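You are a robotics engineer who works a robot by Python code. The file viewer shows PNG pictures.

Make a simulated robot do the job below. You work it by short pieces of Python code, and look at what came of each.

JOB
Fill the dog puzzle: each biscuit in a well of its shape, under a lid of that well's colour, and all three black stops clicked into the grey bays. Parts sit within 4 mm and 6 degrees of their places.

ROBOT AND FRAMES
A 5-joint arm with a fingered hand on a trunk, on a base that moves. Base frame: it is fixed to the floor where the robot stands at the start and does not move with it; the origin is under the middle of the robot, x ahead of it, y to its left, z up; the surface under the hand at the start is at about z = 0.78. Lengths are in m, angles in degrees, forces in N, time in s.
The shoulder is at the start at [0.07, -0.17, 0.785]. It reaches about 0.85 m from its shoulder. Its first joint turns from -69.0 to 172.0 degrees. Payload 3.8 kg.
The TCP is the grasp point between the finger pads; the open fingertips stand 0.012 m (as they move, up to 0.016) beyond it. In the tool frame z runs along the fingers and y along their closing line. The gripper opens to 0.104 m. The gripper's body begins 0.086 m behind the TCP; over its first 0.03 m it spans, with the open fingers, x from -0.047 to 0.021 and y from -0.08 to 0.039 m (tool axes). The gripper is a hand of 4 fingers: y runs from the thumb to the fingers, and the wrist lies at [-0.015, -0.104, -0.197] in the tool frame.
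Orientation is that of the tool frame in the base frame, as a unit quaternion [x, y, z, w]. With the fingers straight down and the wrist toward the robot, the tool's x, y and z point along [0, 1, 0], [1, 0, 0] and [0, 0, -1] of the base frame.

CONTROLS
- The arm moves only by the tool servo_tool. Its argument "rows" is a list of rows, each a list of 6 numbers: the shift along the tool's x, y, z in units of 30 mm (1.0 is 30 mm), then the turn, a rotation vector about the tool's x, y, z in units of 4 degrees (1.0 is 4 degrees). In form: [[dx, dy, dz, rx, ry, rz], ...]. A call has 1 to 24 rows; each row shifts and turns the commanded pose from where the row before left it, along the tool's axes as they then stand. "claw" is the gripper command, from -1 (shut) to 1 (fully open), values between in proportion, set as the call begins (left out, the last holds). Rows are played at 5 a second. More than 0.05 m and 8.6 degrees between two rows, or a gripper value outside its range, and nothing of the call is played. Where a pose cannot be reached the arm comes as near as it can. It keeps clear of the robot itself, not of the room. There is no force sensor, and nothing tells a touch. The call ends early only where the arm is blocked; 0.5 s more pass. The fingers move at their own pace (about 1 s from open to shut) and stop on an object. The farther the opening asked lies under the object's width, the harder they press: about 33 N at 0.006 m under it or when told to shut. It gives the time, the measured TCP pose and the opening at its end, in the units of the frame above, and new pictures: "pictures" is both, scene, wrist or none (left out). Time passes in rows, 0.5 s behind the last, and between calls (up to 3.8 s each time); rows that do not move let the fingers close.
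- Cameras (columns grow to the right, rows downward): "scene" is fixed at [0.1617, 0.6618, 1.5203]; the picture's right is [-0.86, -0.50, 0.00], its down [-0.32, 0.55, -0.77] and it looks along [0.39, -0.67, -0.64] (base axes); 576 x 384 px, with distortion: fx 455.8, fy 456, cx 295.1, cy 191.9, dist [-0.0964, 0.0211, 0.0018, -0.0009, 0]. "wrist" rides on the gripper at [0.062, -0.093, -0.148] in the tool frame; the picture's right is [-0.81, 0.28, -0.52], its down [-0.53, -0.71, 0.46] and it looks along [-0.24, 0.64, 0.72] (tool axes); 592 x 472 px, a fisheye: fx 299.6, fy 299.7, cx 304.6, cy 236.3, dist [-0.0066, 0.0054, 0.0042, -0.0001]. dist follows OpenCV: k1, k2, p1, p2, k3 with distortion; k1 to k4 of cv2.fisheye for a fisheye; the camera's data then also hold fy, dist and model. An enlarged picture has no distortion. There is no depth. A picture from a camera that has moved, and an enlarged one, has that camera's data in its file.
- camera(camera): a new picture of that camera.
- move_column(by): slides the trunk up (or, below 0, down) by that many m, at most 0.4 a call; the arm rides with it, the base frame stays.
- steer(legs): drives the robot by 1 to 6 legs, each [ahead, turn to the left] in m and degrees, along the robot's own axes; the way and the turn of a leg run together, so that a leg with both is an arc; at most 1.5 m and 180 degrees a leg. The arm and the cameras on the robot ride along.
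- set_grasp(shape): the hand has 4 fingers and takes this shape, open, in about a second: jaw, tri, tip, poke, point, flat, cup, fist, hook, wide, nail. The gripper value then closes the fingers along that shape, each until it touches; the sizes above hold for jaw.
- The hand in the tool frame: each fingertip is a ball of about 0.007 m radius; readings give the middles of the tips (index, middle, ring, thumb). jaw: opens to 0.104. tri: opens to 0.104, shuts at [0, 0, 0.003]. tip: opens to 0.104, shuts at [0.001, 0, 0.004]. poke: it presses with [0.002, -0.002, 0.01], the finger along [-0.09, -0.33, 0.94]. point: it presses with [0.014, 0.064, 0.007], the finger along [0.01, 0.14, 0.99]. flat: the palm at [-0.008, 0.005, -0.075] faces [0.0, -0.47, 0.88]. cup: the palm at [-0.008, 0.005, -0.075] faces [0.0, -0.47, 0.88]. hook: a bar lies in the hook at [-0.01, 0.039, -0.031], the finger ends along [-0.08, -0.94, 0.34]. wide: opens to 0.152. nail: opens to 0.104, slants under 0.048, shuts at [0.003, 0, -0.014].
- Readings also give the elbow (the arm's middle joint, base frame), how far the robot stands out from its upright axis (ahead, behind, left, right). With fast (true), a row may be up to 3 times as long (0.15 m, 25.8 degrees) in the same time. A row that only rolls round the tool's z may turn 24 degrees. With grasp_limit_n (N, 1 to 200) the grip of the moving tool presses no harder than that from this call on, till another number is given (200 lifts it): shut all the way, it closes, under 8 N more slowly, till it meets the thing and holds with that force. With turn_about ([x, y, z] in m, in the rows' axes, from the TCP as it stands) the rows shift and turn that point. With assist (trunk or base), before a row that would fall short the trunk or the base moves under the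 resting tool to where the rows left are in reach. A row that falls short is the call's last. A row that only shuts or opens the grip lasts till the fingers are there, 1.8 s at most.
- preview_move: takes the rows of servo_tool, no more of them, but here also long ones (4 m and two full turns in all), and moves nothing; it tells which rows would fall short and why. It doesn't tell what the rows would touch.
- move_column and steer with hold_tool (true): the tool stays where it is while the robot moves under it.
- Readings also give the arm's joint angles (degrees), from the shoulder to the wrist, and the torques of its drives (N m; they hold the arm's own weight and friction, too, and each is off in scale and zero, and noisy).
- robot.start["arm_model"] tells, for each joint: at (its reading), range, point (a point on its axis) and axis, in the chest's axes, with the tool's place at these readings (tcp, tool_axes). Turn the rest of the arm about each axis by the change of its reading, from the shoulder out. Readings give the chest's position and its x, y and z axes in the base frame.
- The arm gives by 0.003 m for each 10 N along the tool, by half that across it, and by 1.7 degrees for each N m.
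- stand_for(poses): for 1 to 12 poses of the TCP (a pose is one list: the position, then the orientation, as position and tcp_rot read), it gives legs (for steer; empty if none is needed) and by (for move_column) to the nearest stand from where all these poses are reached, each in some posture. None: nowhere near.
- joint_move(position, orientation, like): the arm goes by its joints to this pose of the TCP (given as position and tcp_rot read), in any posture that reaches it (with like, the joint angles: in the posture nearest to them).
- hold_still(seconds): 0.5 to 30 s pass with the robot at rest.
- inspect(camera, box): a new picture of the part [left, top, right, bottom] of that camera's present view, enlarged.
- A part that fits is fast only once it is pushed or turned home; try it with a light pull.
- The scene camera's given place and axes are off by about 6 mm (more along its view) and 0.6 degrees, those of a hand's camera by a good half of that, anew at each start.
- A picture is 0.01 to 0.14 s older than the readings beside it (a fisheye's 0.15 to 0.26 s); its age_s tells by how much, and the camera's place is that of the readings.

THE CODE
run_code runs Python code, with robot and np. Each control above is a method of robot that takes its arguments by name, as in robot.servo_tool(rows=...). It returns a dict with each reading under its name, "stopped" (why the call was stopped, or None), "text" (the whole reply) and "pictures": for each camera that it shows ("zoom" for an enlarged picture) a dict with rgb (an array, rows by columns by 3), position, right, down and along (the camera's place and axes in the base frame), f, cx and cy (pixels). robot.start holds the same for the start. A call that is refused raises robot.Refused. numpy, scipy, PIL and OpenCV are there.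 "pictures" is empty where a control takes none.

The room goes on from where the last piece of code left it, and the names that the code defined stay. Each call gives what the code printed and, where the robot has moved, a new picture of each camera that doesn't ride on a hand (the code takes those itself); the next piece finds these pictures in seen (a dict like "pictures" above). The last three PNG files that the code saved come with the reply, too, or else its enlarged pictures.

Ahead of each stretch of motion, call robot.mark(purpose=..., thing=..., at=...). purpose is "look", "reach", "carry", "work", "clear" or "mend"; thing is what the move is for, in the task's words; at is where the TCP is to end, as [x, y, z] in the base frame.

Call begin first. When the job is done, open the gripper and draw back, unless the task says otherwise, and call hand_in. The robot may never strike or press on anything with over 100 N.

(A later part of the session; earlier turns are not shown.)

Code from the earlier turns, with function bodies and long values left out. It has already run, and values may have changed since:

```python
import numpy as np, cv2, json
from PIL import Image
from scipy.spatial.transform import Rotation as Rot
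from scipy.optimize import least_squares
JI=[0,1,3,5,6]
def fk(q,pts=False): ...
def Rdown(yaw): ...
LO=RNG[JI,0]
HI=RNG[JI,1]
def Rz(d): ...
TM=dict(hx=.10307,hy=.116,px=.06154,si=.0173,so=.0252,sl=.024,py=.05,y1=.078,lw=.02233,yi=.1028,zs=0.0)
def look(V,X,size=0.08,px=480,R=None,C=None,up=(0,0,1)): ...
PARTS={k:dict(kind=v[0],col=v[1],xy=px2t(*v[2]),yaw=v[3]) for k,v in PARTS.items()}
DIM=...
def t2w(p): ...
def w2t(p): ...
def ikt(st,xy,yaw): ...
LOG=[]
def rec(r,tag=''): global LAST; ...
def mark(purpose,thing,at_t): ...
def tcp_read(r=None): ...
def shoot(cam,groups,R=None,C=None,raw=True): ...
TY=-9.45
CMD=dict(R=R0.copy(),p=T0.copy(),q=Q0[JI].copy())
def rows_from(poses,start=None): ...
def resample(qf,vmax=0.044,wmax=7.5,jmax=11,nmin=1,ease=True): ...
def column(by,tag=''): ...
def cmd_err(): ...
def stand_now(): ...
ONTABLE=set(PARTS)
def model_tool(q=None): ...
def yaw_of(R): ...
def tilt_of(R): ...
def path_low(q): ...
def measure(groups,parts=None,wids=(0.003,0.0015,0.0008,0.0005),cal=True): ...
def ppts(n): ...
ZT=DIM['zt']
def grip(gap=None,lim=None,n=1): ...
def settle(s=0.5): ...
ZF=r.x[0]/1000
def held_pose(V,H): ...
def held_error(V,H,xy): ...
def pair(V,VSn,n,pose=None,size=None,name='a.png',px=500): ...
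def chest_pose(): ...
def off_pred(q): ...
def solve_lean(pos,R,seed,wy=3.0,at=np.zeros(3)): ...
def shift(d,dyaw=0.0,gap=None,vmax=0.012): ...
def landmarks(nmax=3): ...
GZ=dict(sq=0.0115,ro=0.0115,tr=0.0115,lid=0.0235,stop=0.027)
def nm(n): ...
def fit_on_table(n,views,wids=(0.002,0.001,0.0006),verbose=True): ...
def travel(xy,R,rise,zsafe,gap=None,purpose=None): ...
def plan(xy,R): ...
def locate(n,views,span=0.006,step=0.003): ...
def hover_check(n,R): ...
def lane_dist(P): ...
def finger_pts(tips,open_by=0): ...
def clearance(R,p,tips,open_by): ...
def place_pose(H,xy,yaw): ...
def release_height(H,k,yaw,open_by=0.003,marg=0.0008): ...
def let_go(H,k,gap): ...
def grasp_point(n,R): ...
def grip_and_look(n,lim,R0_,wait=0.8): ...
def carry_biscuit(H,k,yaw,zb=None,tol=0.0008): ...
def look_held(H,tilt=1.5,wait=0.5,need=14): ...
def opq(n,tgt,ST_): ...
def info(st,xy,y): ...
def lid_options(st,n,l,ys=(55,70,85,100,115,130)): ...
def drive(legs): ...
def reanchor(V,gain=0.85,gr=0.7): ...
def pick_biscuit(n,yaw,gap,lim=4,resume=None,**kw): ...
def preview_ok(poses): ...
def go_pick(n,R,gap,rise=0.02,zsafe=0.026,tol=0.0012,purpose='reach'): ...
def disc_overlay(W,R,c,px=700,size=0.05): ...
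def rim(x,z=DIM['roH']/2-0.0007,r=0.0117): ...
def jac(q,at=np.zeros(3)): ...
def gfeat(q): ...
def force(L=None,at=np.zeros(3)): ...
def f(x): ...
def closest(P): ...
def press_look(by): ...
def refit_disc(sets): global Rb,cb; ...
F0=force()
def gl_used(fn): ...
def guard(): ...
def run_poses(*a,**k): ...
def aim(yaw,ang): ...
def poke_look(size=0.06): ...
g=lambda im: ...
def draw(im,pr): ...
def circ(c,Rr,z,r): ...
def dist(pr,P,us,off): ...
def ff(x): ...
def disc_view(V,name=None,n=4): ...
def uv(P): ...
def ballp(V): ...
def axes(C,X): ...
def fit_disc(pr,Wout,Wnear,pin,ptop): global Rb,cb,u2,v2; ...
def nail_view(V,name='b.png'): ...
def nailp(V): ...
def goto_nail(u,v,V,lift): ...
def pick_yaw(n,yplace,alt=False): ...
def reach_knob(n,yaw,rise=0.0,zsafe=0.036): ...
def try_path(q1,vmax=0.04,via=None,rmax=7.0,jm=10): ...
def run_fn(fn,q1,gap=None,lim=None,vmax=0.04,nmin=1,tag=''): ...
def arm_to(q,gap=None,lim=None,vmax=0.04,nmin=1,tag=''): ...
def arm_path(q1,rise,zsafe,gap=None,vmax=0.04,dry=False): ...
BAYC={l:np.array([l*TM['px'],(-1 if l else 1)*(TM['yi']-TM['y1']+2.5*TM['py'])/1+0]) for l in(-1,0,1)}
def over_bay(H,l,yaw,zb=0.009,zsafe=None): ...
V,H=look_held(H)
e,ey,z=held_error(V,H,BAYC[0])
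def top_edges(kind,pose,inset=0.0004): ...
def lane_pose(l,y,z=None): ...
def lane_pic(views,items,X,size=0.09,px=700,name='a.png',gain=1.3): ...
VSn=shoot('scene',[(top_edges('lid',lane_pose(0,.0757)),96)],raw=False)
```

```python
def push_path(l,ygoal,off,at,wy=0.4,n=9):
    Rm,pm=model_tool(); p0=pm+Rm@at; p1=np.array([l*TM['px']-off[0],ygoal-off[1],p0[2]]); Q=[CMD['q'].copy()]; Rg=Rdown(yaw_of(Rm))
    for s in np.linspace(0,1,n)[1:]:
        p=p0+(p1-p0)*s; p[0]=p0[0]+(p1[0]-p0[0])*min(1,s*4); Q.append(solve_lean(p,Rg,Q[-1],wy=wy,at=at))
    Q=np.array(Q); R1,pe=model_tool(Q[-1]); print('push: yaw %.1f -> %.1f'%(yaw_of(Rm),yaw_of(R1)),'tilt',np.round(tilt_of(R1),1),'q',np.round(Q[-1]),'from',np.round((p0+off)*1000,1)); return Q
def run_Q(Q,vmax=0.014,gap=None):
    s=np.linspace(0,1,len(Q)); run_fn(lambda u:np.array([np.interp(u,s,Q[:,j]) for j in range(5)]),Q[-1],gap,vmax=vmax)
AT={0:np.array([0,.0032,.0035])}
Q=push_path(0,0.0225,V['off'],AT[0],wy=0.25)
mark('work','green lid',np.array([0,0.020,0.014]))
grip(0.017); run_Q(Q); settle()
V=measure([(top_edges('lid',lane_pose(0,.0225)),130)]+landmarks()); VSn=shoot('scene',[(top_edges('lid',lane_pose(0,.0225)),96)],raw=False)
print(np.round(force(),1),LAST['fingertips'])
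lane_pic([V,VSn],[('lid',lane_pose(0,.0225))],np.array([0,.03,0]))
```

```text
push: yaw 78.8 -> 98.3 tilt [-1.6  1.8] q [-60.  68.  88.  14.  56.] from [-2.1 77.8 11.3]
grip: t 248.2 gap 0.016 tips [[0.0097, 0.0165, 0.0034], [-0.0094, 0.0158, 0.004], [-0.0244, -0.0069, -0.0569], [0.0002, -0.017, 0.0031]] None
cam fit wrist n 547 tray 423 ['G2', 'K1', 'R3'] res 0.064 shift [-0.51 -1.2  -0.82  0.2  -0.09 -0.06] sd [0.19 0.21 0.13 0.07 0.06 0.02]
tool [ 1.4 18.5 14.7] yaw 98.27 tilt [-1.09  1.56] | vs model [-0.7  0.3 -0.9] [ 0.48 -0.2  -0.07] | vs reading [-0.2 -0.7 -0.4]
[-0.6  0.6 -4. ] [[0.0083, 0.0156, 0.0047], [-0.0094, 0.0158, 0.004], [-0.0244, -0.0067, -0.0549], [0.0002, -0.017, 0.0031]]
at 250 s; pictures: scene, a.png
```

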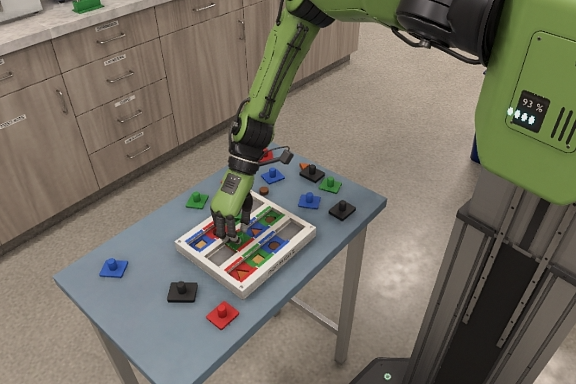

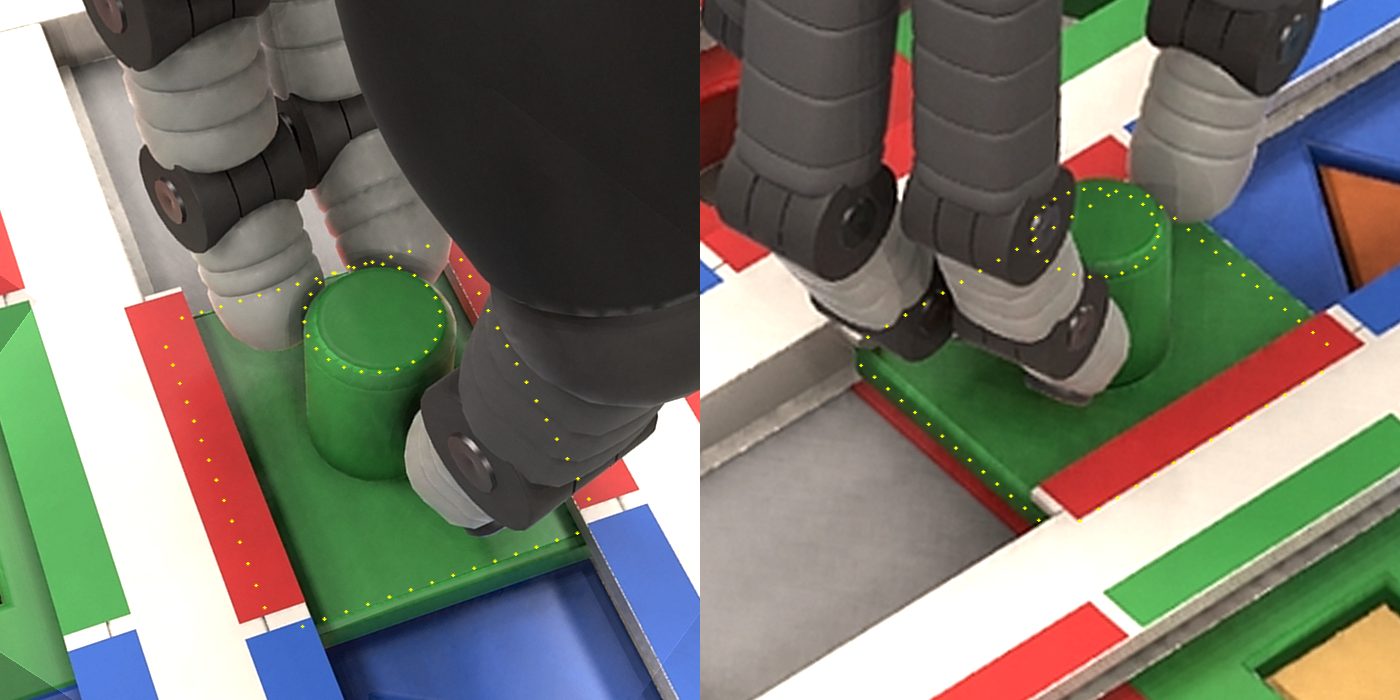

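```python
def dry_push(l,yaw,ygoal,wy,at,st=None):
    st=stand_now() if st is None else st
    Rc=Rz(st[2]); q,g,m=ikt(st,BAYC[l],yaw); q=q[0]; pc=np.array([st[0],st[1],g[0]])
    p0=np.r_[BAYC[l],0]+Rdown(yaw)@at
    for s in np.linspace(0,1,5)[1:]:
        p=p0.copy(); p[1]=p0[1]+(ygoal-p0[1])*s
        def f(q):
            pp,Rq=fk(q); e=np.degrees(Rot.from_matrix(Rc@Rq@Rdown(yaw).T).as_rotvec()); return np.r_[(pc+Rc@(pp+Rq@at)-p)*1e5,e*[1,1,wy]]
        q=least_squares(f,np.clip(q,LO+1,HI-1),bounds=(LO+.5,HI-.5)).x
    R=Rc@fk(q)[1]; print('  yaw %.0f wy %.2f -> %.1f'%(yaw,wy,yaw_of(R)),'tilt',np.round(tilt_of(R),1),'q',np.round(q))
st=stand_now()
for yp in(105,110,115):
    print(info(st,PARTS['B1']['xy'],pick_yaw('B1',yp)))
    for wy in(.25,.5,1): dry_push(0,yp,.0225,wy,AT[0])
```

```text
51.3 q=[-65, 111, 79, -9, 139] g=0.405 grad=0.6 m=1
  yaw 105 wy 0.25 -> 121.3 tilt [-0.5  1.8] q [-65.  78.  84.  29.  46.]
  yaw 105 wy 0.50 -> 115.7 tilt [-1.5  4.7] q [-64.  77.  84.  30.  51.]
  yaw 105 wy 1.00 -> 109.6 tilt [-2.6  7.9] q [-64.  76.  83.  29.  58.]
  56.3 q=[-62, 109, 78, -5, 131] g=0.397 grad=0.7 m=4
  yaw 110 wy 0.25 -> 124.7 tilt [0.2 2.5] q [-65.  79.  83.  33.  44.]
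  yaw 110 wy 0.50 -> 120.0 tilt [-1.1  4.7] q [-65.  79.  83.  33.  49.]
  yaw 110 wy 1.00 -> 114.2 tilt [-2.   7.6] q [-64.  78.  82.  33.  55.]
  61.3 q=[-59, 107, 77, -1, 125] g=0.389 grad=0.8 m=7
  yaw 115 wy 0.25 -> 127.1 tilt [1.4 3.7] q [-65.  79.  82.  37.  42.]
  yaw 115 wy 0.50 -> 123.8 tilt [-0.3  5. ] q [-65.  79.  82.  36.  46.]
  yaw 115 wy 1.00 -> 118.8 tilt [-1.6  7.4] q [-65.  79.  82.  36.  52.]
at 250 s; pictures: none, as the robot has not moved
```

```python
PARTS['G1'].update(lane=0)
reanchor(V,0.6,0.5)
Rg,V,e,dz=reach_knob('B1',pick_yaw('B1',110.5),rise=0.022)
VSn=shoot('scene',[(V['pt'],96)],raw=False); pair(V,VSn,'B1')
```

```text
re-anchored by [ 0.5  0.6 -0.4] [-0.14 -0.5  -0.07] left [ 0.1 -0.  -0.2  0.1  0.1  0.1]
path extra 0.00 lean 11.5
cam fit wrist n 94 tray 37 ['K1', 'R3'] res 0.024 shift [ 0.07  0.5   1.45 -0.05  0.07  0.03] sd [1.86 2.15 0.78 0.39 0.31 0.09]
tool [159.4 240.9 159.7] yaw 56.60 tilt [-0.16  0.09] | vs model [-1.5  1.8  1.2] [-0.16  0.1  -0.18] | vs reading [-0.1  0.4  1.3]
   B1 wrist [73] moved [ 0.84  0.25 -0.19] res 0.09
to go [ 1.3 -1.6] in tool axes [-2.  -0.6]
cam fit wrist n 35 tray 0 ['K1'] res 0.025 shift [-1.63 -0.4   1.34  0.02  0.02  0.04] sd [1.37 1.18 2.5  0.39 0.41 0.43]
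tool [161.8 239.2  -3.7] yaw 56.71 tilt [0.02 0.02] | vs model [-0.2  1.5  1.5] [-0.06 -0.01 -0.07] | vs reading [-1.7 -0.3  1.3]
   B1 wrist [50] moved [ 1.54  0.33 -0.05] res 0.06
Traceback (most recent call last):
  File "code149", line 4, in <module>
    Rg,V,e,dz=reach_knob('B1',pick_yaw('B1',110.5),rise=0.022)
              ~~~~~~~~~~^^^^^^^^^^^^^^^^^^^^^^^^^^^^^^^^^^^^^^
  File "code140", line 8, in reach_knob
    V,e=hover_check(n,Rg); dz=ZT+GZ[PARTS[n]['kind']]-V['pt'][2]; print('dz %.1f'%(dz*1000),LAST['fingertips']); return Rg,V,e,dz
        ~~~~~~~~~~~^^^^^^
  File "code57", line 7, in hover_check
    xy,yw=fit_on_table(n,[V]); V['part']=(xy,yw); assert np.linalg.norm(xy-PARTS[n]['xy'])<0.0012,'part not where expected'
                                                         ^^^^^^^^^^^^^^^^^^^^^^^^^^^^^^^^^^^^^^^^
AssertionError: part not where expected
at 258 s; pictures: scene, 1320_zoom.png, 1321_zoom.png, 1326_zoom.png
```

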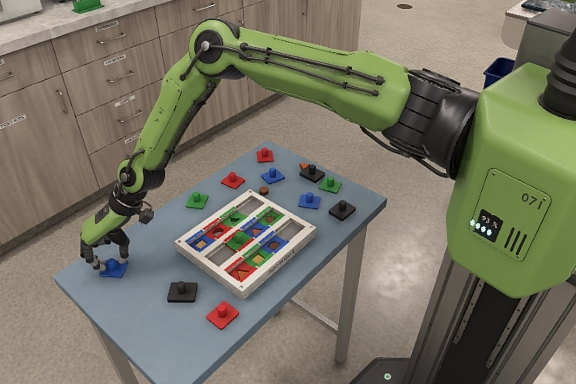

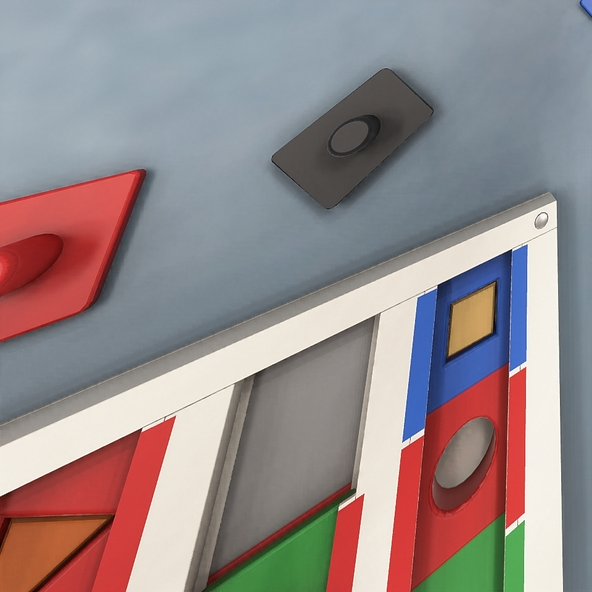

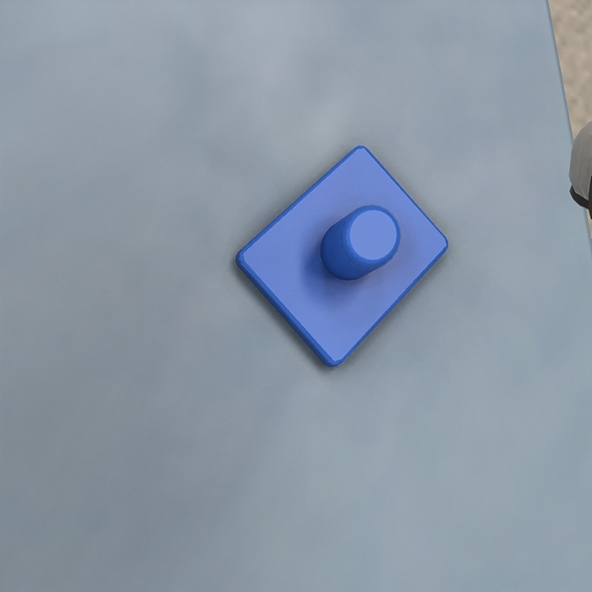

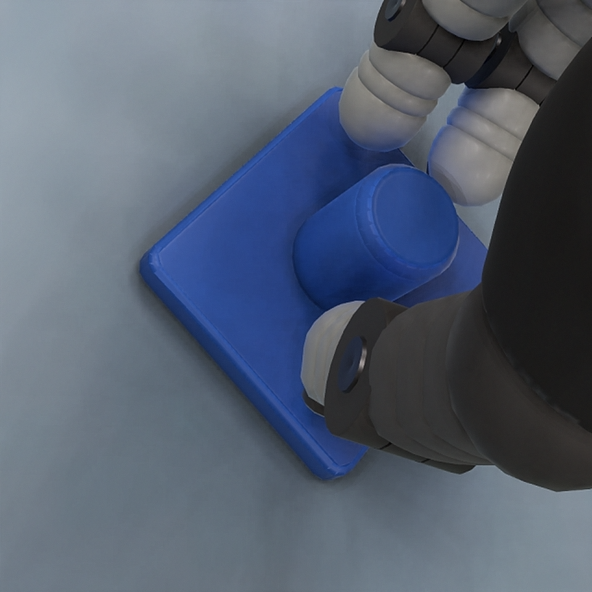

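```python
def hover_check(n,R,wait=0.5):
    if wait: settle(wait)
    V=measure([(ppts(n),98 if PARTS[n]['kind'] in('sq','ro','tr') else 130)]+landmarks(),parts=sorted(ONTABLE-{n}))
    xy,yw=fit_on_table(n,[V]); V['part']=(xy,yw); d=xy-PARTS[n]['xy']; assert np.linalg.norm(d)<0.003,'part not where expected'
    e=grasp_point(n,R)+d-V['pt'][:2]; print('to go',np.round(e*1000,1),'in tool axes',np.round(V['Rt'][:2,:2].T@e*1000,1)); return V,e
def close_on(n,Rg,V,e,lim=6):
    dz=ZT+GZ[PARTS[n]['kind']]-V['pt'][2]; et=V['Rt'][:2,:2].T@e
    if abs(et[0])>0.0022 or abs(et[1])>0.0028 or abs(dz)>0.002:
        shift(np.r_[0.85*e,dz]); V,e=hover_check(n,Rg); assert np.linalg.norm(e)<0.0025
    PARTS[n].update(xy=V['part'][0],yaw=V['part'][1])
    V,H=grip_and_look(n,lim,Rg,wait=0.5); assert H['cnt']>20 and LAST['finger_gap']>0.005; return V,H
Rg=Rdown(pick_yaw('B1',110.5)); V,e=hover_check('B1',Rg,wait=0)
V,H=close_on('B1',Rg,V,e); print(yaw_of(place_pose(H,BAYC[0],110)[0]))
```

```text
cam fit wrist n 35 tray 0 ['K1'] res 0.028 shift [-1.62 -0.4   1.43  0.02  0.01  0.02] sd [1.36 1.17 2.48 0.4  0.4  0.4 ]
tool [161.9 239.2  -3.6] yaw 56.70 tilt [0.02 0.01] | vs model [-0.1  1.5  1.6] [-0.06 -0.01 -0.09] | vs reading [-1.7 -0.3  1.4]
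   B1 wrist [50] moved [ 1.62  0.32 -0.07] res 0.06
to go [0.4 0.4] in tool axes [-0.1  0.6]
grip: t 259.3 gap 0.0087 tips [[0.009, 0.0095, 0.0035], [-0.0091, 0.0103, 0.0036], [-0.0251, -0.0071, -0.0597], [0.0002, -0.0153, 0.0029]] None
cam fit wrist n 34 tray 0 ['K1'] res 0.030 shift [-1.54  0.35  1.12  0.04  0.02  0.03] sd [1.41 1.27 2.55 0.43 0.41 0.42]
tool [161.7 239.   -3.5] yaw 56.70 tilt [0.04 0.02] | vs model [-0.3  1.4  1.7] [-0.04  0.   -0.08] | vs reading [-1.6  0.5  1.1]
gap 0.0093 [[0.009, 0.0095, 0.0035], [-0.0091, 0.0103, 0.0036], [0.0002, -0.0153, 0.0029]]
held B1 n [47, 34] good 60 res 0.078 t [-0.72  1.03 24.37] change [-0.66 -0.78  0.4   0.2  -0.35 -0.04] sd [0.11 0.22 0.28 0.77 0.58 0.31]
110.45140281320141
at 260 s; pictures: scene, a.png
```

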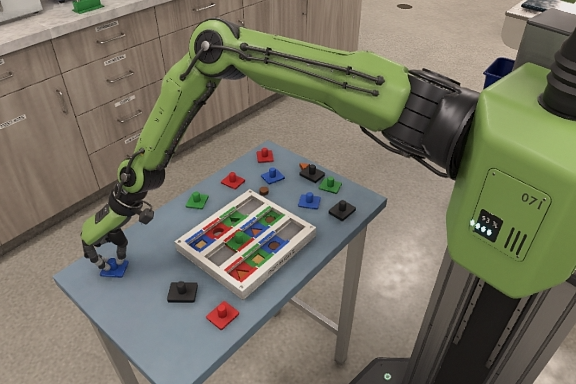

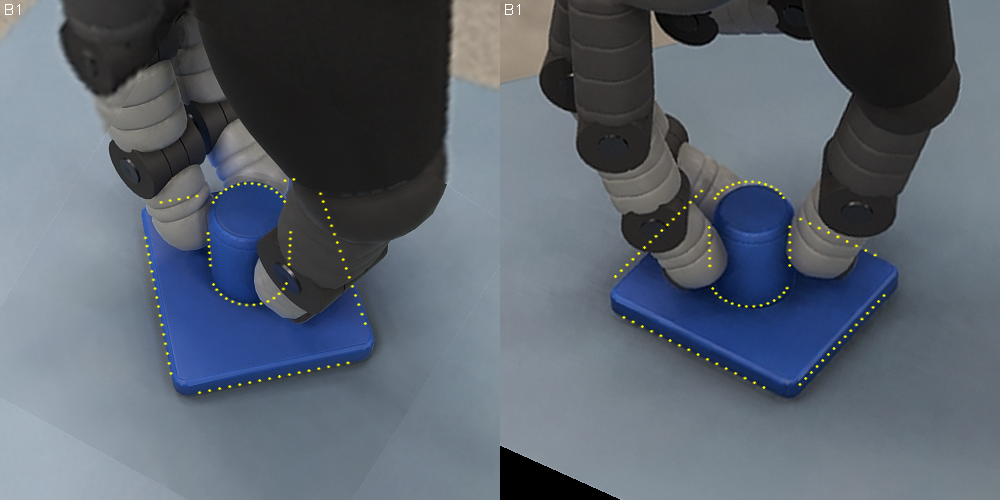

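```python
V,H,e,ey,z=over_bay(H,0,110,zb=0.010)
```

```text
yaw 110.5
STOPPED t: 263.8
position: [0.7085, 0.2161, 0.8754]
tcp_rot: [0.103, 0.993, -0.061, -0.012]
finger_gap: 0.0092
shape: tri
fingertips: [[0.009, 0.0095, 0.0035], [-0.0091, 0.0103, 0.0036], [-0.0255, -0.0045, -0.0639], [0.0002, -0.0153, 0.0029]]
joint angles: [-60.2, 91.0, 0.0, 84.9, 0.0, 7.7, 87.6]
joint torques: [5.13, 6.9, 0.65, 0.37, -0.23, -0.17, 0.32]
elbow: [0.6154, 0.0177, 1.3271]
out of reach, approached as far as the arm can: row 6 (row 6: the arm can't take that pose from this posture; short by 0.02 m and 4.0 degrees)
joints allow a turn about the tool's z of: [0.0, 0.0]
trunk travel left (down, up): [-0.802, 0.138]
robot x, y, heading: [0.1023, 0.0751, 73.8]
stands out: [0.364, 0.272, 0.309, 0.603]
chest position: [0.1031, 0.0704, 1.3499]
chest axes: [[0.277, 0.9609, -0.0002], [-0.9609, 0.277, 0.0004], [0.0004, 0.0001, 1.0]]
Traceback (most recent call last):
  File "code142", line 14, in arm_to
    qa=CMD['q'].copy(); return run_fn(lambda s:qa+(q-qa)*s,q,gap,lim,vmax,nmin,tag)
                               ~~~~~~^^^^^^^^^^^^^^^^^^^^^^^^^^^^^^^^^^^^^^^^^^^^^^
  File "code142", line 12, in run_fn
    return run_poses(poses,q1,gap,lim,tag)
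  File "code109", line 14, in run_poses
    guard(); return _run_poses(*a,**k)
                    ~~~~~~~~~~^^^^^^^^
  File "code83", line 12, in run_poses
    if r['stopped'] or any('out of reach' in k for k in r): print('STOPPED',r['text']); raise RuntimeError('stopped')
                                                                                        ^^^^^^^^^^^^^^^^^^^^^^^^^^^^^
RuntimeError: stopped
at 264 s; pictures: scene
```

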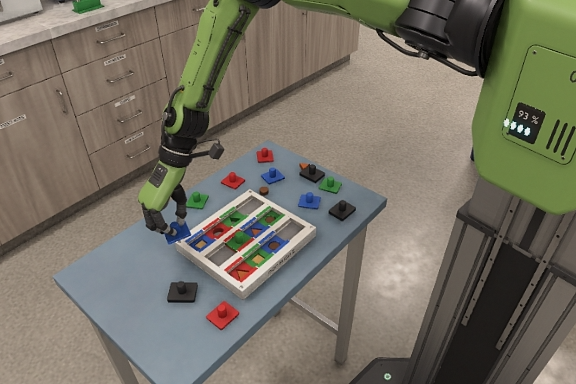

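```python
def resync():
    q=np.array(LAST['joint angles'])[JI]; Rc=np.array(LAST['chest axes']).T; Rr,pr_=tcp_read()
    pv=robot.preview_move(rows=[[0,0,0,0,0,0]]); key=[k for k in pv if k.startswith('fingertips at')][0]
    print('commanded tips minus read tips',np.round((np.array(pv[key])-(np.array(LAST['fingertips'])@Rr.T+pr_))*1000,1).tolist())
    CMD['q']=q; CMD['p'],CMD['R']=fk(q); cmd_err()
resync()
def run_fn(fn,q1,gap=None,lim=None,vmax=0.04,nmin=1,tag=''):
    why=None; q2=np.array([fn(s)[1] for s in np.linspace(0,1,21)])
    if vmax>0.028 and (np.abs(q2-90)<12).any(): vmax=0.028
    for k in(1,.8,.62,.45,.33):
        QS=resample(fn,vmax*k,7.0*max(k*vmax/.04,.6),10*max(k*vmax/.04,.5),nmin); poses=[fk(u) for u in QS]
        if len(poses)==1: break
        ok,why=preview_ok(poses)
        if ok: break
    else: raise AssertionError(why)
    if len(poses)>24:
        run_poses(poses[:24],QS[23],gap,lim,tag); return run_poses(poses[24:],q1,tag=tag)
    return run_poses(poses,q1,gap,lim,tag)
R_,p_=place_pose(H,BAYC[0],110); q_,z_=plan(p_[:2],R_); print(CMD['q'],q_,z_,path_low(q_),model_tool()[1]); print(try_path(q_,0.025,rmax=4.5,jm=6)[:3])
```

```text
commanded tips minus read tips [[0.5, 1.2, -2.9], [0.6, 1.2, -2.5], [0.1, 0.9, -1.1], [0.9, 1.1, -2.4]]
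vs commanded (chest frame): mm [ 0.5 -0.7 -0.9] deg [ 0.06 -0.05 -0.04] dq [0. 0. 0. 0. 0.]
[-60.2  91.   84.9   7.7  87.6] [-59.641   78.1708  90.4468  15.9247  55.2656] 0.03532806334332305 0.034364754342553594 [0.0799 0.1222 0.0664]
(7, False, "row 4 (row 4: the arm can't take that pose from this posture; short by 0.008 m and 2.0 degrees; no clear posture reaches the last pose from here; it does with the base -0.2 m ahead and 0.0 to the left and the trunk moved by -0.15; it does with the tool turned by [15.0, 3.0, 0.0] degrees about the base axes; with assist the robot looks for a place from which the rows are in reach)")
at 264 s; pictures: scene
```

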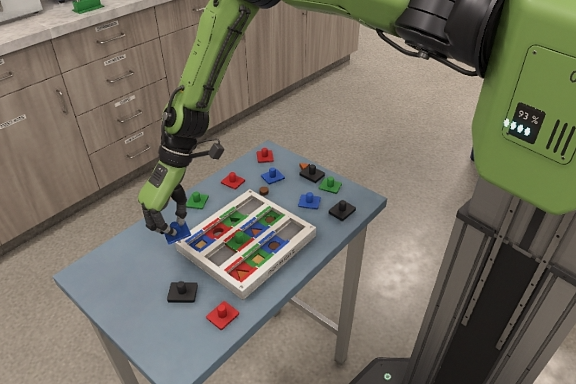

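```python
def cmd_world():
    T=np.array(LAST['fingertips']); out=[]; A=[]
    for i,d in enumerate([(0,0,0),(1,0,0),(-1,0,0),(0,1,0),(0,-1,0),(0,0,-1),(0,0,1)]):
        d=np.array(d)*(0.9+0.00037*i); pv=robot.preview_move(rows=[[float(v) for v in np.r_[d/0.03,0,0,0]]]); key=[k for k in pv if k.startswith('fingertips at')][0]
        out.append(np.array(pv[key])); A.append(T+d)
    A=np.vstack(A); B=np.vstack(out); U,_,Vt=np.linalg.svd((B-B.mean(0)).T@(A-A.mean(0))); R=U@np.diag([1,1,np.linalg.det(U@Vt)])@Vt; p=B.mean(0)-R@A.mean(0)
    return R,p,np.abs(A@R.T+p-B).max()
Rw,pw,res=cmd_world(); Rr,pr_=tcp_read(); print(res,(pw-pr_)*1000,np.degrees(Rot.from_matrix(Rw@Rr.T).as_rotvec()))
Rc_=np.array(LAST['chest axes']).T; U_,_,Vt_=np.linalg.svd(Rc_); Rc_=U_@Vt_
pc_=Rc_.T@(pw-LAST['chest position']); Rcc=Rc_.T@Rw
f_=lambda q:np.r_[(fk(q)[0]-pc_)*1000,3*np.degrees(Rot.from_matrix(fk(q)[1]@Rcc.T).as_rotvec())]
r_=least_squares(f_,CMD['q']); print(r_.x,np.round(r_.fun,1),(pc_-CMD['p'])*1000)
print([L['chest position'] for L in LOG[-4:]])
```

```text
0.0015661861494835616 [ 0.5894  0.8879 -2.4257] [-0.1611 -0.2003  0.0214]
[-60.0781  90.7844  85.2484   6.8236  87.2734] [-1.5  0.6  2.6 -1.  -0.6 -0.4] [ 1.5354 -0.9913 -3.3319]
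[[0.104, 0.0703, 1.2001], [0.104, 0.0703, 1.2001], [0.1041, 0.0701, 1.3493], [0.1031, 0.0704, 1.3499]]
at 264 s; pictures: scene
```

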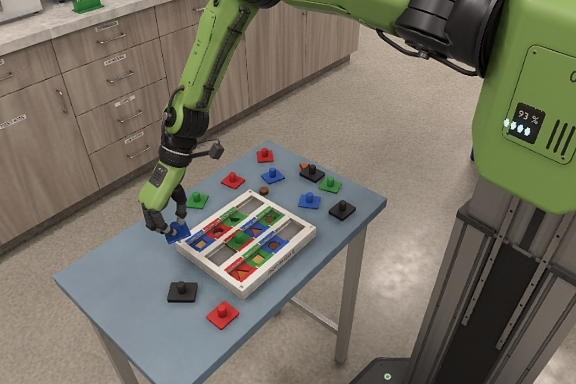

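```python
CMD['p'],CMD['R'],CMD['q']=pc_,Rcc,r_.x
Rc0,pc0=chest_pose(); print('chest model vs reading',(pc0-w2t(LAST['chest position']))*1000)
q_,z_=plan(p_[:2],R_)
for vm,rm,jm in((.03,6,8),(.025,4.5,6),(.018,3.5,5),(.012,2.5,3.5)):
    r=try_path(q_,vm,rmax=rm,jm=jm); print(vm,r[0],r[1],(r[2] or '')[:110])
print(np.round(r[3]))
```

```text
chest model vs reading [ 0.7722 -0.3628 -0.5787]
0.03 6 False row 1 (row 1: the arm can't take that pose from this posture; short by 0.007 m and 1.0 degrees; another postur
0.025 7 False row 1 (row 1: the arm can't take that pose from this posture; short by 0.006 m and 1.0 degrees; another postur
0.018 9 False row 1, 5 (row 1: the arm can't take that pose from this posture; short by 0.005 m and 1.0 degrees; another pos
0.012 12 False row 1, 5 (row 1: the arm can't take that pose from this posture; short by 0.004 m and 1.0 degrees; another pos
[[-60.  90.  85.   7.  86.]
 [-60.  89.  86.   8.  83.]
 [-60.  88.  87.   9.  80.]
 [-60.  87.  87.  10.  76.]
 [-60.  85.  87.  11.  73.]
 [-60.  84.  88.  12.  70.]
 [-60.  83.  88.  12.  67.]
 [-60.  82.  89.  13.  64.]
 [-60.  81.  89.  14.  61.]
 [-60.  79.  90.  15.  58.]
 [-60.  79.  90.  16.  56.]
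 [-60.  78.  90.  16.  55.]]
at 264 s; pictures: scene
```

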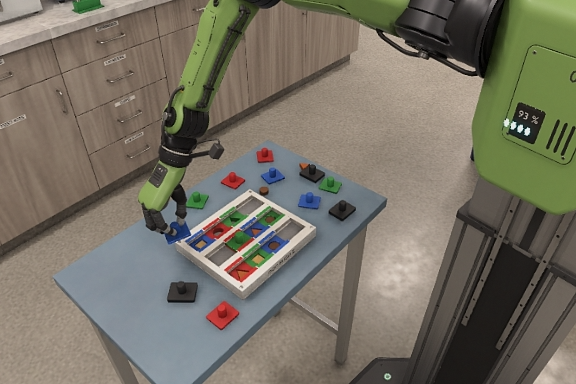

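```python
def J6(q):
    p0,Rq=fk(q); J=[]
    for j in range(5):
        d=np.zeros(5); d[j]=.01; p1,R1=fk(q+d); J.append(np.r_[(p1-p0)/np.radians(.01),0.2*Rot.from_matrix(R1@Rq.T).as_rotvec()/np.radians(.01)])
    return np.array(J).T
U_,S_,Vt_=np.linalg.svd(J6(CMD['q'])); print(S_,Vt_[-1],U_[:,-1])
def pv_q(qs):
    r=robot.preview_move(rows=rows_from([fk(q) for q in qs])); return (r.get('would fall short') or 'ok')[:120]
print('null',pv_q([CMD['q']]))
for j in range(5):
    for s in(-3,3):
        d=np.zeros(5); d[j]=s; print(j,s,pv_q([CMD['q']+d]))
print('goal',pv_q([q_]))
print(robot.preview_move(rows=rows_from([fk(q_)]))['text'])
```

```text
[0.6801 0.6075 0.2682 0.0979 0.0898] [ 0.3811 -0.5865 -0.0635  0.1417 -0.6976] [ 0.4655 -0.1757 -0.803   0.2671  0.1507  0.1165]
null ok
0 -3 row 1 (row 1: the arm can't take that pose from this posture; short by 0.01 m and 1.0 degrees; another posture of the ar
0 3 row 1 (row 1: the arm can't take that pose from this posture; short by 0.01 m and 1.0 degrees; another posture of the ar
1 -3 row 1 (row 1: the arm can't take that pose from this posture; short by 0.01 m and 1.0 degrees; another posture of the ar
1 3 row 1 (row 1: the arm can't take that pose from this posture; short by 0.01 m and 2.0 degrees; another posture of the ar
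2 -3 row 1 (row 1: the arm can't take that pose from this posture; short by 0.009 m and 1.0 degrees; another posture of the a
2 3 row 1 (row 1: the arm can't take that pose from this posture; short by 0.01 m and 1.0 degrees; another posture of the ar
3 -3 row 1 (row 1: the arm can't take that pose from this posture; short by 0.006 m and 2.0 degrees; another posture of the a
3 3 row 1 (row 1: the arm can't take that pose from this posture; short by 0.007 m and 1.0 degrees; another posture of the a
4 -3 ok
4 3 ok
goal row 1 (row 1: the arm can't take that pose from this posture; short by 0.078 m and 19.0 degrees; another posture of the 
would fall short: row 1 (row 1: the arm can't take that pose from this posture; short by 0.078 m and 19.0 degrees; another posture of the arm reaches the last pose; with assist the robot looks for a place from which the rows are in reach)
fingertips at the last pose, as now bent (base frame): [[0.61, 0.188, 0.84], [0.628, 0.193, 0.84], [0.647, 0.18, 0.909], [0.624, 0.165, 0.841]]
at 264 s; pictures: scene
```

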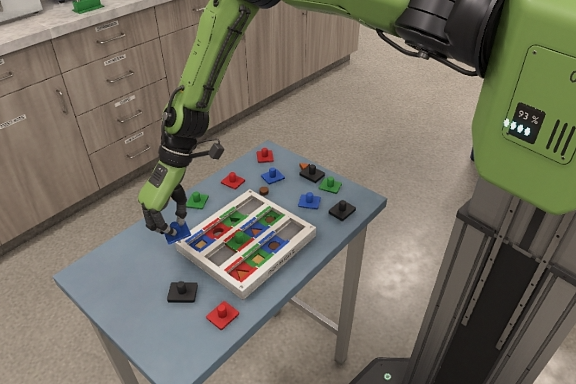

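```python
import re
def short_rows(poses,start=None):
    w=robot.preview_move(rows=rows_from(poses)[:24]).get('would fall short')
    return ([] if not w else [int(k)-1 for k in re.findall(r'\d+',w.split('(')[0])]),w
def adapt(fn,vmax=0.04,nmin=1,verbose=False):
    s=np.linspace(0,1,161); Q=np.array([fn(u) for u in s]); F=[fk(q) for q in Q]
    c=np.array([max(np.linalg.norm(F[i+1][0]-F[i][0])/vmax,np.degrees(Rot.from_matrix(F[i][1].T@F[i+1][1]).magnitude())/7,np.abs(Q[i+1]-Q[i]).max()/10) for i in range(160)])+1e-9
    mid=(s[1:]+s[:-1])/2; k=np.ones(160)
    if vmax>0.03: k=1+(vmax/0.027-1)*np.exp(-((Q[1:,1]-87)/9)**2)
    margin=False
    for it in range(25):
        L=np.r_[0,np.cumsum(c*k)]; n=max(nmin,1)
        while True:
            w=np.ones(n)
            if n>=3: w[0]=.5; w[-1]=.3; w[-2]=min(w[-2],.7)
            if w.sum()>=L[-1]: break
            n+=1
        S=np.interp(np.cumsum(w)/w.sum()*L[-1],L,s); QS=[fn(u) for u in S]
        if n==1: return QS
        bad,why=short_rows([fk(q) for q in QS])
        if verbose: print(n,bad)
        if not bad:
            if it and not margin: margin=True; k=k**1.15; continue
            return QS
        assert n<45,why
        S0=np.r_[0,S]; b=bad[0]; k=k*(1+0.5*np.exp(-((mid-(S0[b]+S0[b+1])/2)/max(1.2*(S0[b+1]-S0[b]),.06))**2))
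    raise AssertionError(why)
def run_fn(fn,q1,gap=None,lim=None,vmax=0.04,nmin=1,tag=''):
    QS=adapt(fn,vmax,nmin); poses=[fk(u) for u in QS]
    if len(poses)>24:
        run_poses(poses[:24],QS[23],gap,lim,tag); return run_poses(poses[24:],q1,tag=tag)
    return run_poses(poses,q1,gap,lim,tag)
qa=CMD['q'].copy(); QS=adapt(lambda s:qa+(q_-qa)*s,0.028,verbose=True); print(np.round(QS,1))
```

```text
6 [0]
6 [0]
6 [0]
7 [0, 4]
7 [4]
8 [4]
9 [4]
10 [4]
11 [4]
12 [5]
13 [5]
14 [0, 5]
15 [4]
16 [5]
18 [4, 16]
19 [5]
21 [5]
24 [4]
27 [4]
29 []
43 [4]
46 [4]
Traceback (most recent call last):
  File "code156", line 34, in <module>
    qa=CMD['q'].copy(); QS=adapt(lambda s:qa+(q_-qa)*s,0.028,verbose=True); print(np.round(QS,1))
                           ~~~~~^^^^^^^^^^^^^^^^^^^^^^^^^^^^^^^^^^^^^^^^^^
  File "code156", line 26, in adapt
    assert n<45,why
           ^^^^
AssertionError: row 5 (row 5: the arm can't take that pose from this posture; short by 0.007 m and 2.0 degrees; another posture of the arm reaches the last pose; with assist the robot looks for a place from which the rows are in reach)
at 264 s; pictures: scene
```

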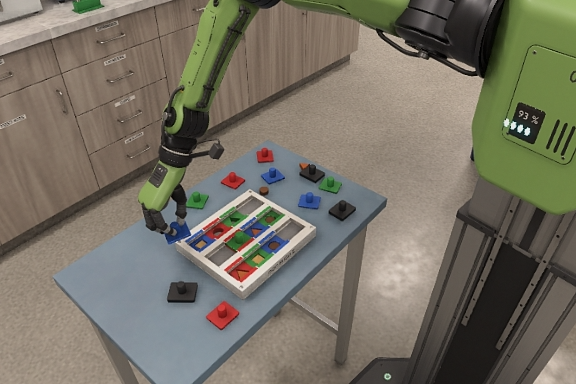

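```python
def pvq(qs):
    r=robot.preview_move(rows=rows_from([fk(q) for q in qs])); w=r.get('would fall short') or 'ok'; return re.sub(r"the arm can't take that pose from this posture; ",'',w)[:70]
qa=CMD['q'].copy()
print('zeros',pvq([qa]*12))
for n in(8,12,16,24):
    print(n,pvq([qa+(q_-qa)*(i+1)/n for i in range(n)]))
for j in range(5):
    for s in(-1,1):
        d=np.zeros(5); d[j]=s*.5; print(j,s,pvq([qa+d*(i+1) for i in range(10)]))
for pre in(1,2,3): print('pre zeros',pre,pvq([qa]*pre+[qa+(q_-qa)*(i+1)/10 for i in range(10)]))
```

```text
zeros ok
8 row 1, 5 (row 1: short by 0.008 m and 1.0 degrees; another posture of 
12 row 1, 5 (row 1: short by 0.005 m and 1.0 degrees; another posture of 
16 row 1, 5 (row 1: short by 0.004 m and 1.0 degrees; another posture of 
24 row 1, 5 (row 1: short by 0.004 m and 0.0 degrees; another posture of 
0 -1 row 1 (row 1: short by 0.004 m and 0.0 degrees; another posture of the
0 1 row 1, 5 (row 1: short by 0.003 m and 0.0 degrees; another posture of 
1 -1 row 1 (row 1: short by 0.003 m and 0.0 degrees; another posture of the
1 1 row 5 (row 5: short by 0.004 m and 0.0 degrees; another posture of the
2 -1 row 1, 5 (row 1: short by 0.003 m and 1.0 degrees; another posture of 
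2 1 row 1, 5 (row 1: short by 0.004 m and 0.0 degrees; another posture of 
3 -1 row 6 (row 6: short by 0.004 m and 0.0 degrees; another posture of the
3 1 ok
4 -1 ok
4 1 ok
pre zeros 1 row 5 (row 5: short by 0.01 m and 2.0 degrees; another posture of the 
pre zeros 2 row 6 (row 6: short by 0.01 m and 2.0 degrees; another posture of the 
pre zeros 3 row 6 (row 6: short by 0.011 m and 2.0 degrees; another posture of the
at 264 s; pictures: scene
```

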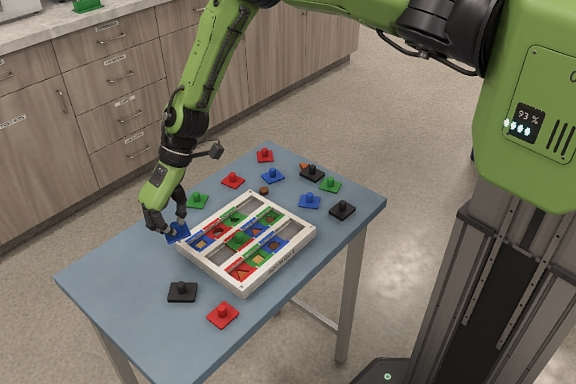

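```python
def jmove(q):
    guard(); Rm,pm=model_tool(q); like=np.zeros(7); like[JI]=q
    r=rec(robot.joint_move(position=[float(v) for v in t2w(pm)],orientation=[float(v) for v in Rot.from_matrix(Rz(TY)@Rm).as_quat()],like=[float(v) for v in like]),'jmove')
    if r['stopped']: print(r['text']); raise RuntimeError('stopped')
    CMD['q']=np.array(q); CMD['p'],CMD['R']=fk(q); LAST['cmd']=(CMD['R'].copy(),CMD['p'].copy()); return r
print(t2w(np.array([0,0,0.])),TY)
r=jmove(q_); print(r['text']); V,H=look_held(H); e,ey,z=held_error(V,H,BAYC[0]); cmd_err()
```

```text
[0.6101 0.1076 0.8094] -9.232179020979595
t: 265.1
position: [0.6216, 0.1798, 0.8442]
tcp_rot: [-0.099, 0.995, 0.001, 0.001]
finger_gap: 0.0092
shape: tri
fingertips: [[0.009, 0.0095, 0.0035], [-0.0091, 0.0103, 0.0036], [-0.0255, -0.0045, -0.0639], [0.0002, -0.0153, 0.0029]]
joint angles: [-59.6, 78.0, 0.0, 90.5, 0.0, 16.0, 54.9]
joint torques: [2.28, 6.73, 0.78, 1.29, -0.26, 0.24, 0.34]
elbow: [0.5914, -0.0462, 1.2885]
trunk travel left (down, up): [-0.802, 0.138]
robot x, y, heading: [0.1023, 0.0751, 73.8]
stands out: [0.302, 0.272, 0.309, 0.587]
chest position: [0.103, 0.0702, 1.3499]
chest axes: [[0.2771, 0.9608, 0.0], [-0.9608, 0.2771, 0.0003], [0.0003, -0.0001, 1.0]]
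cam fit wrist n 496 tray 431 ['R3'] res 0.055 shift [-0.4  -0.69 -0.65  0.1  -0.01  0.1 ] sd [0.2  0.24 0.13 0.07 0.06 0.02]
tool [-0.6 72.8 34.5] yaw 110.58 tilt [0.21 0.02] | vs model [-0.7 -0.6  0.2] [0.2  0.03 0.13] | vs reading [-0.6 -0.4 -0.5]
held B1 n [45, 43] good 83 res 0.061 t [-0.65  0.58 22.94] change [ 0.06 -0.45 -1.43 -0.26  0.27  0.21] sd [0.09 0.14 0.22 0.67 0.59 0.39]
part [-0.17 73.65 11.6 ] to go [0.17 2.04] yaw 0.08 tilt [-0.1 -0.3]
vs commanded (chest frame): mm [-0.3 -0.7  0.1] deg [ 0.04 -0.1   0.03] dq [ 0.  -0.1 -0.   0.1 -0.2]
at 266 s; pictures: scene, a.png
```

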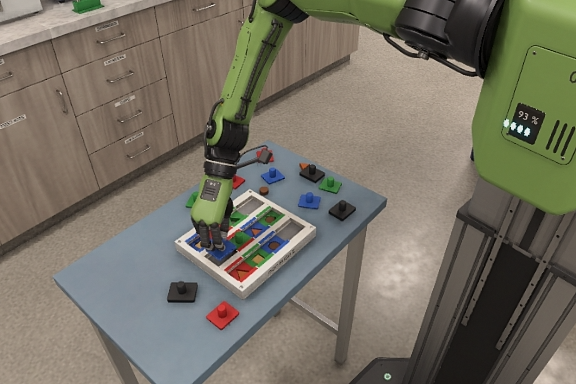

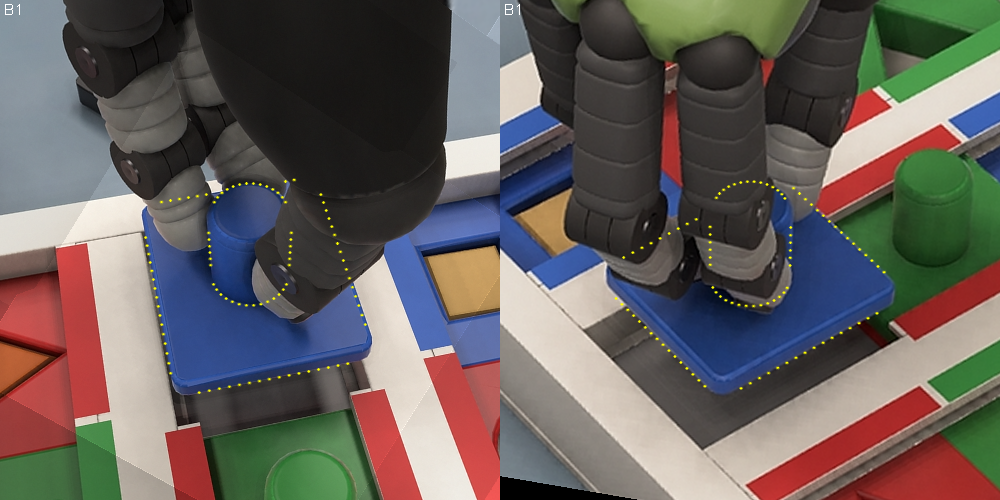

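```python
def lane_look(items,size=0.09,wait=0.5,name='a.png',X=None):
    if wait: settle(wait)
    pts=np.vstack([top_edges(k,p) for k,p in items])
    V=measure([(pts,130)]+landmarks()); VSn=shoot('scene',[(pts,96)],raw=False); V['scene']=VSn
    lane_pic([V,VSn],items,np.r_[pts.mean(0)[:2],0] if X is None else X,size,name=name); print('force',np.round(force(),1),'gap',LAST['finger_gap']); return V
def push_path(l,ygoal,off,at,wy=0.4,n=9,tips=((.009,.016,.004),(-.009,.016,.004),(0,-.017,.003))):
    Rm,pm=model_tool(); p0=pm+Rm@at; p1=np.array([l*TM['px']-off[0],ygoal-off[1],p0[2]]); Q=[CMD['q'].copy()]; Rg=Rdown(yaw_of(Rm)); dz=0
    for s in np.linspace(0,1,n)[1:]:
        p=p0+(p1-p0)*s; p[0]=p0[0]+(p1[0]-p0[0])*min(1,s*4)
        for _ in range(2):
            q=solve_lean(p+[0,0,dz],Rg,Q[-1],wy=wy,at=at); Rq,pq=model_tool(q); dz+=max(0,0.0092-((np.array(tips)@Rq.T+pq)[:,2].min()+off[2]))
        Q.append(q)
    Q=np.array(Q); R1,pe=model_tool(Q[-1]); print('push: yaw %.1f -> %.1f'%(yaw_of(Rm),yaw_of(R1)),'tilt',np.round(tilt_of(R1),1),'q',np.round(Q[-1]),'from',np.round((p0+off)*1000,1),'rise %.1f'%(dz*1000)); return Q
yb=held_pose(V,H)[1][1]
column(ZF+0.001-z); V=lane_look([('lid',lane_pose(0,yb))]); print(held_pose(V,H)[1]*1000)
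Q=push_path(0,0.0225,V['off'],AT[0],wy=0.7)
s_=np.linspace(0,1,len(Q)); print(len(adapt(lambda u:np.array([np.interp(u,s_,Q[:,j]) for j in range(5)]),0.014,verbose=True)))
```

```text
cam fit wrist n 466 tray 405 ['R3'] res 0.053 shift [ 0.94 -1.43 -0.04  0.16 -0.   -0.14] sd [0.21 0.22 0.14 0.07 0.07 0.03]
tool [-0.1 72.1 14. ] yaw 110.46 tilt [ 0.3  -0.08] | vs model [-0.2 -1.3  0.7] [ 0.3  -0.08  0.01] | vs reading [ 1.2 -1.1  0.3]
force [-0.2  0.2 -1.7] gap 0.0092
[ 0.3439 72.9984 -8.9563]
push: yaw 110.4 -> 116.9 tilt [-1.5  5.8] q [-64.  78.  83.  32.  52.] from [-1.2 75.1 10.5] rise 0.0
6 []
6
at 267 s; pictures: scene, a.png
```

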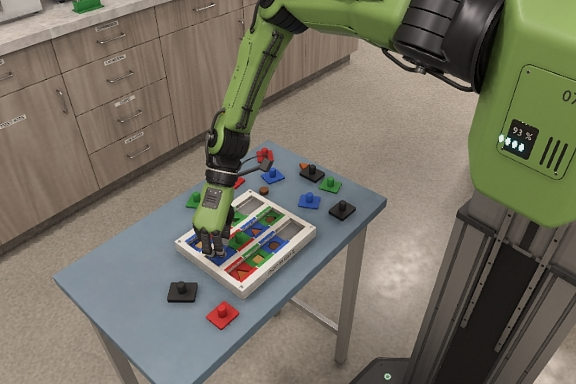

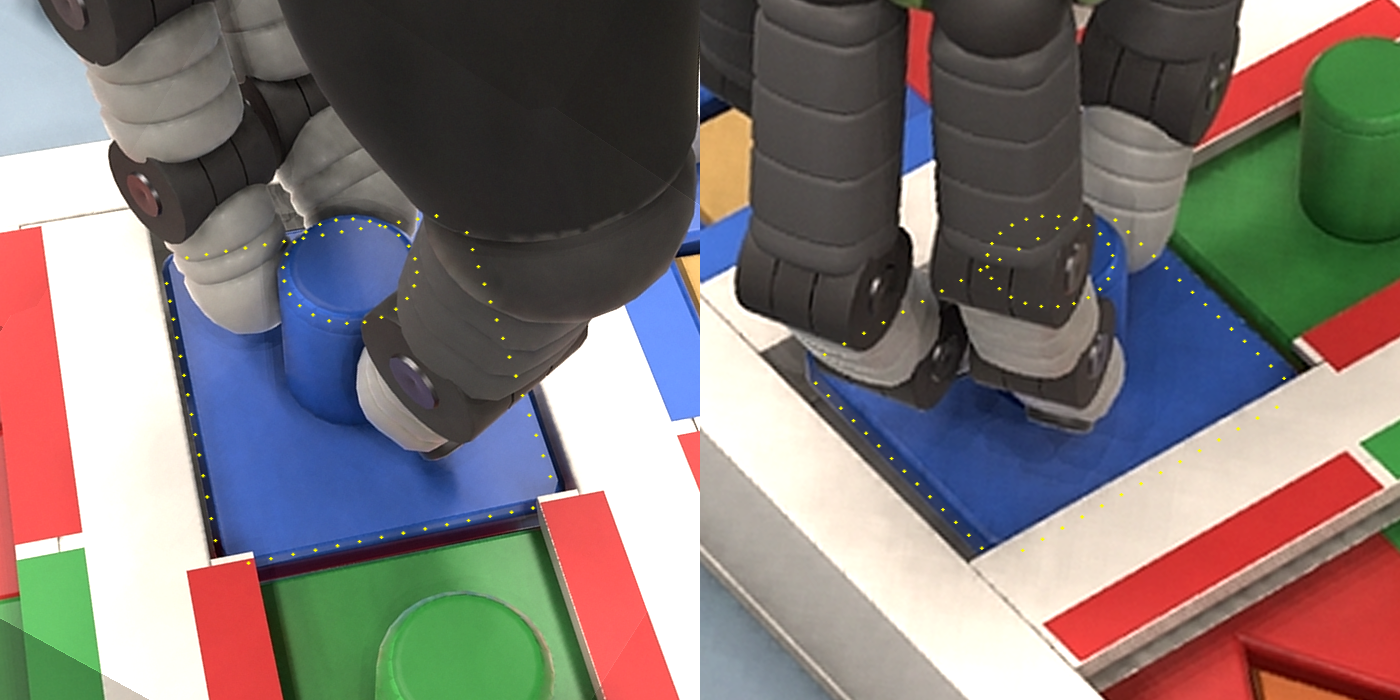

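```python
mark('work','blue lid',np.array([0,0.020,0.014]))
grip(0.017); run_Q(Q)
V=lane_look([('lid',lane_pose(0,.0225)),('lid',lane_pose(0,.0225-.04954))],size=0.13); print(LAST['fingertips'])
```

```text
grip: t 268.4 gap 0.0157 tips [[0.009, 0.0164, 0.0044], [-0.0084, 0.0151, 0.0041], [-0.0249, -0.0068, -0.0576], [0.0, -0.0171, 0.0029]] None
cam fit wrist n 489 tray 433 ['B3', 'R3'] res 0.057 shift [ 0.28 -0.64 -0.82  0.17  0.04  0.13] sd [0.18 0.16 0.12 0.05 0.05 0.03]
tool [ 2.6 21.  13.1] yaw 116.71 tilt [-1.27  5.6 ] | vs model [ 0.6 -0.1 -0.1] [ 0.23 -0.18 -0.19] | vs reading [-0.1 -0.2 -0.5]
force [-0.7 -0.2 -1.3] gap 0.0156
[[0.009, 0.0164, 0.0044], [-0.0084, 0.0151, 0.0041], [-0.0255, -0.0063, -0.0563], [0.0, -0.0171, 0.0029]]
at 271 s; pictures: scene, a.png
```

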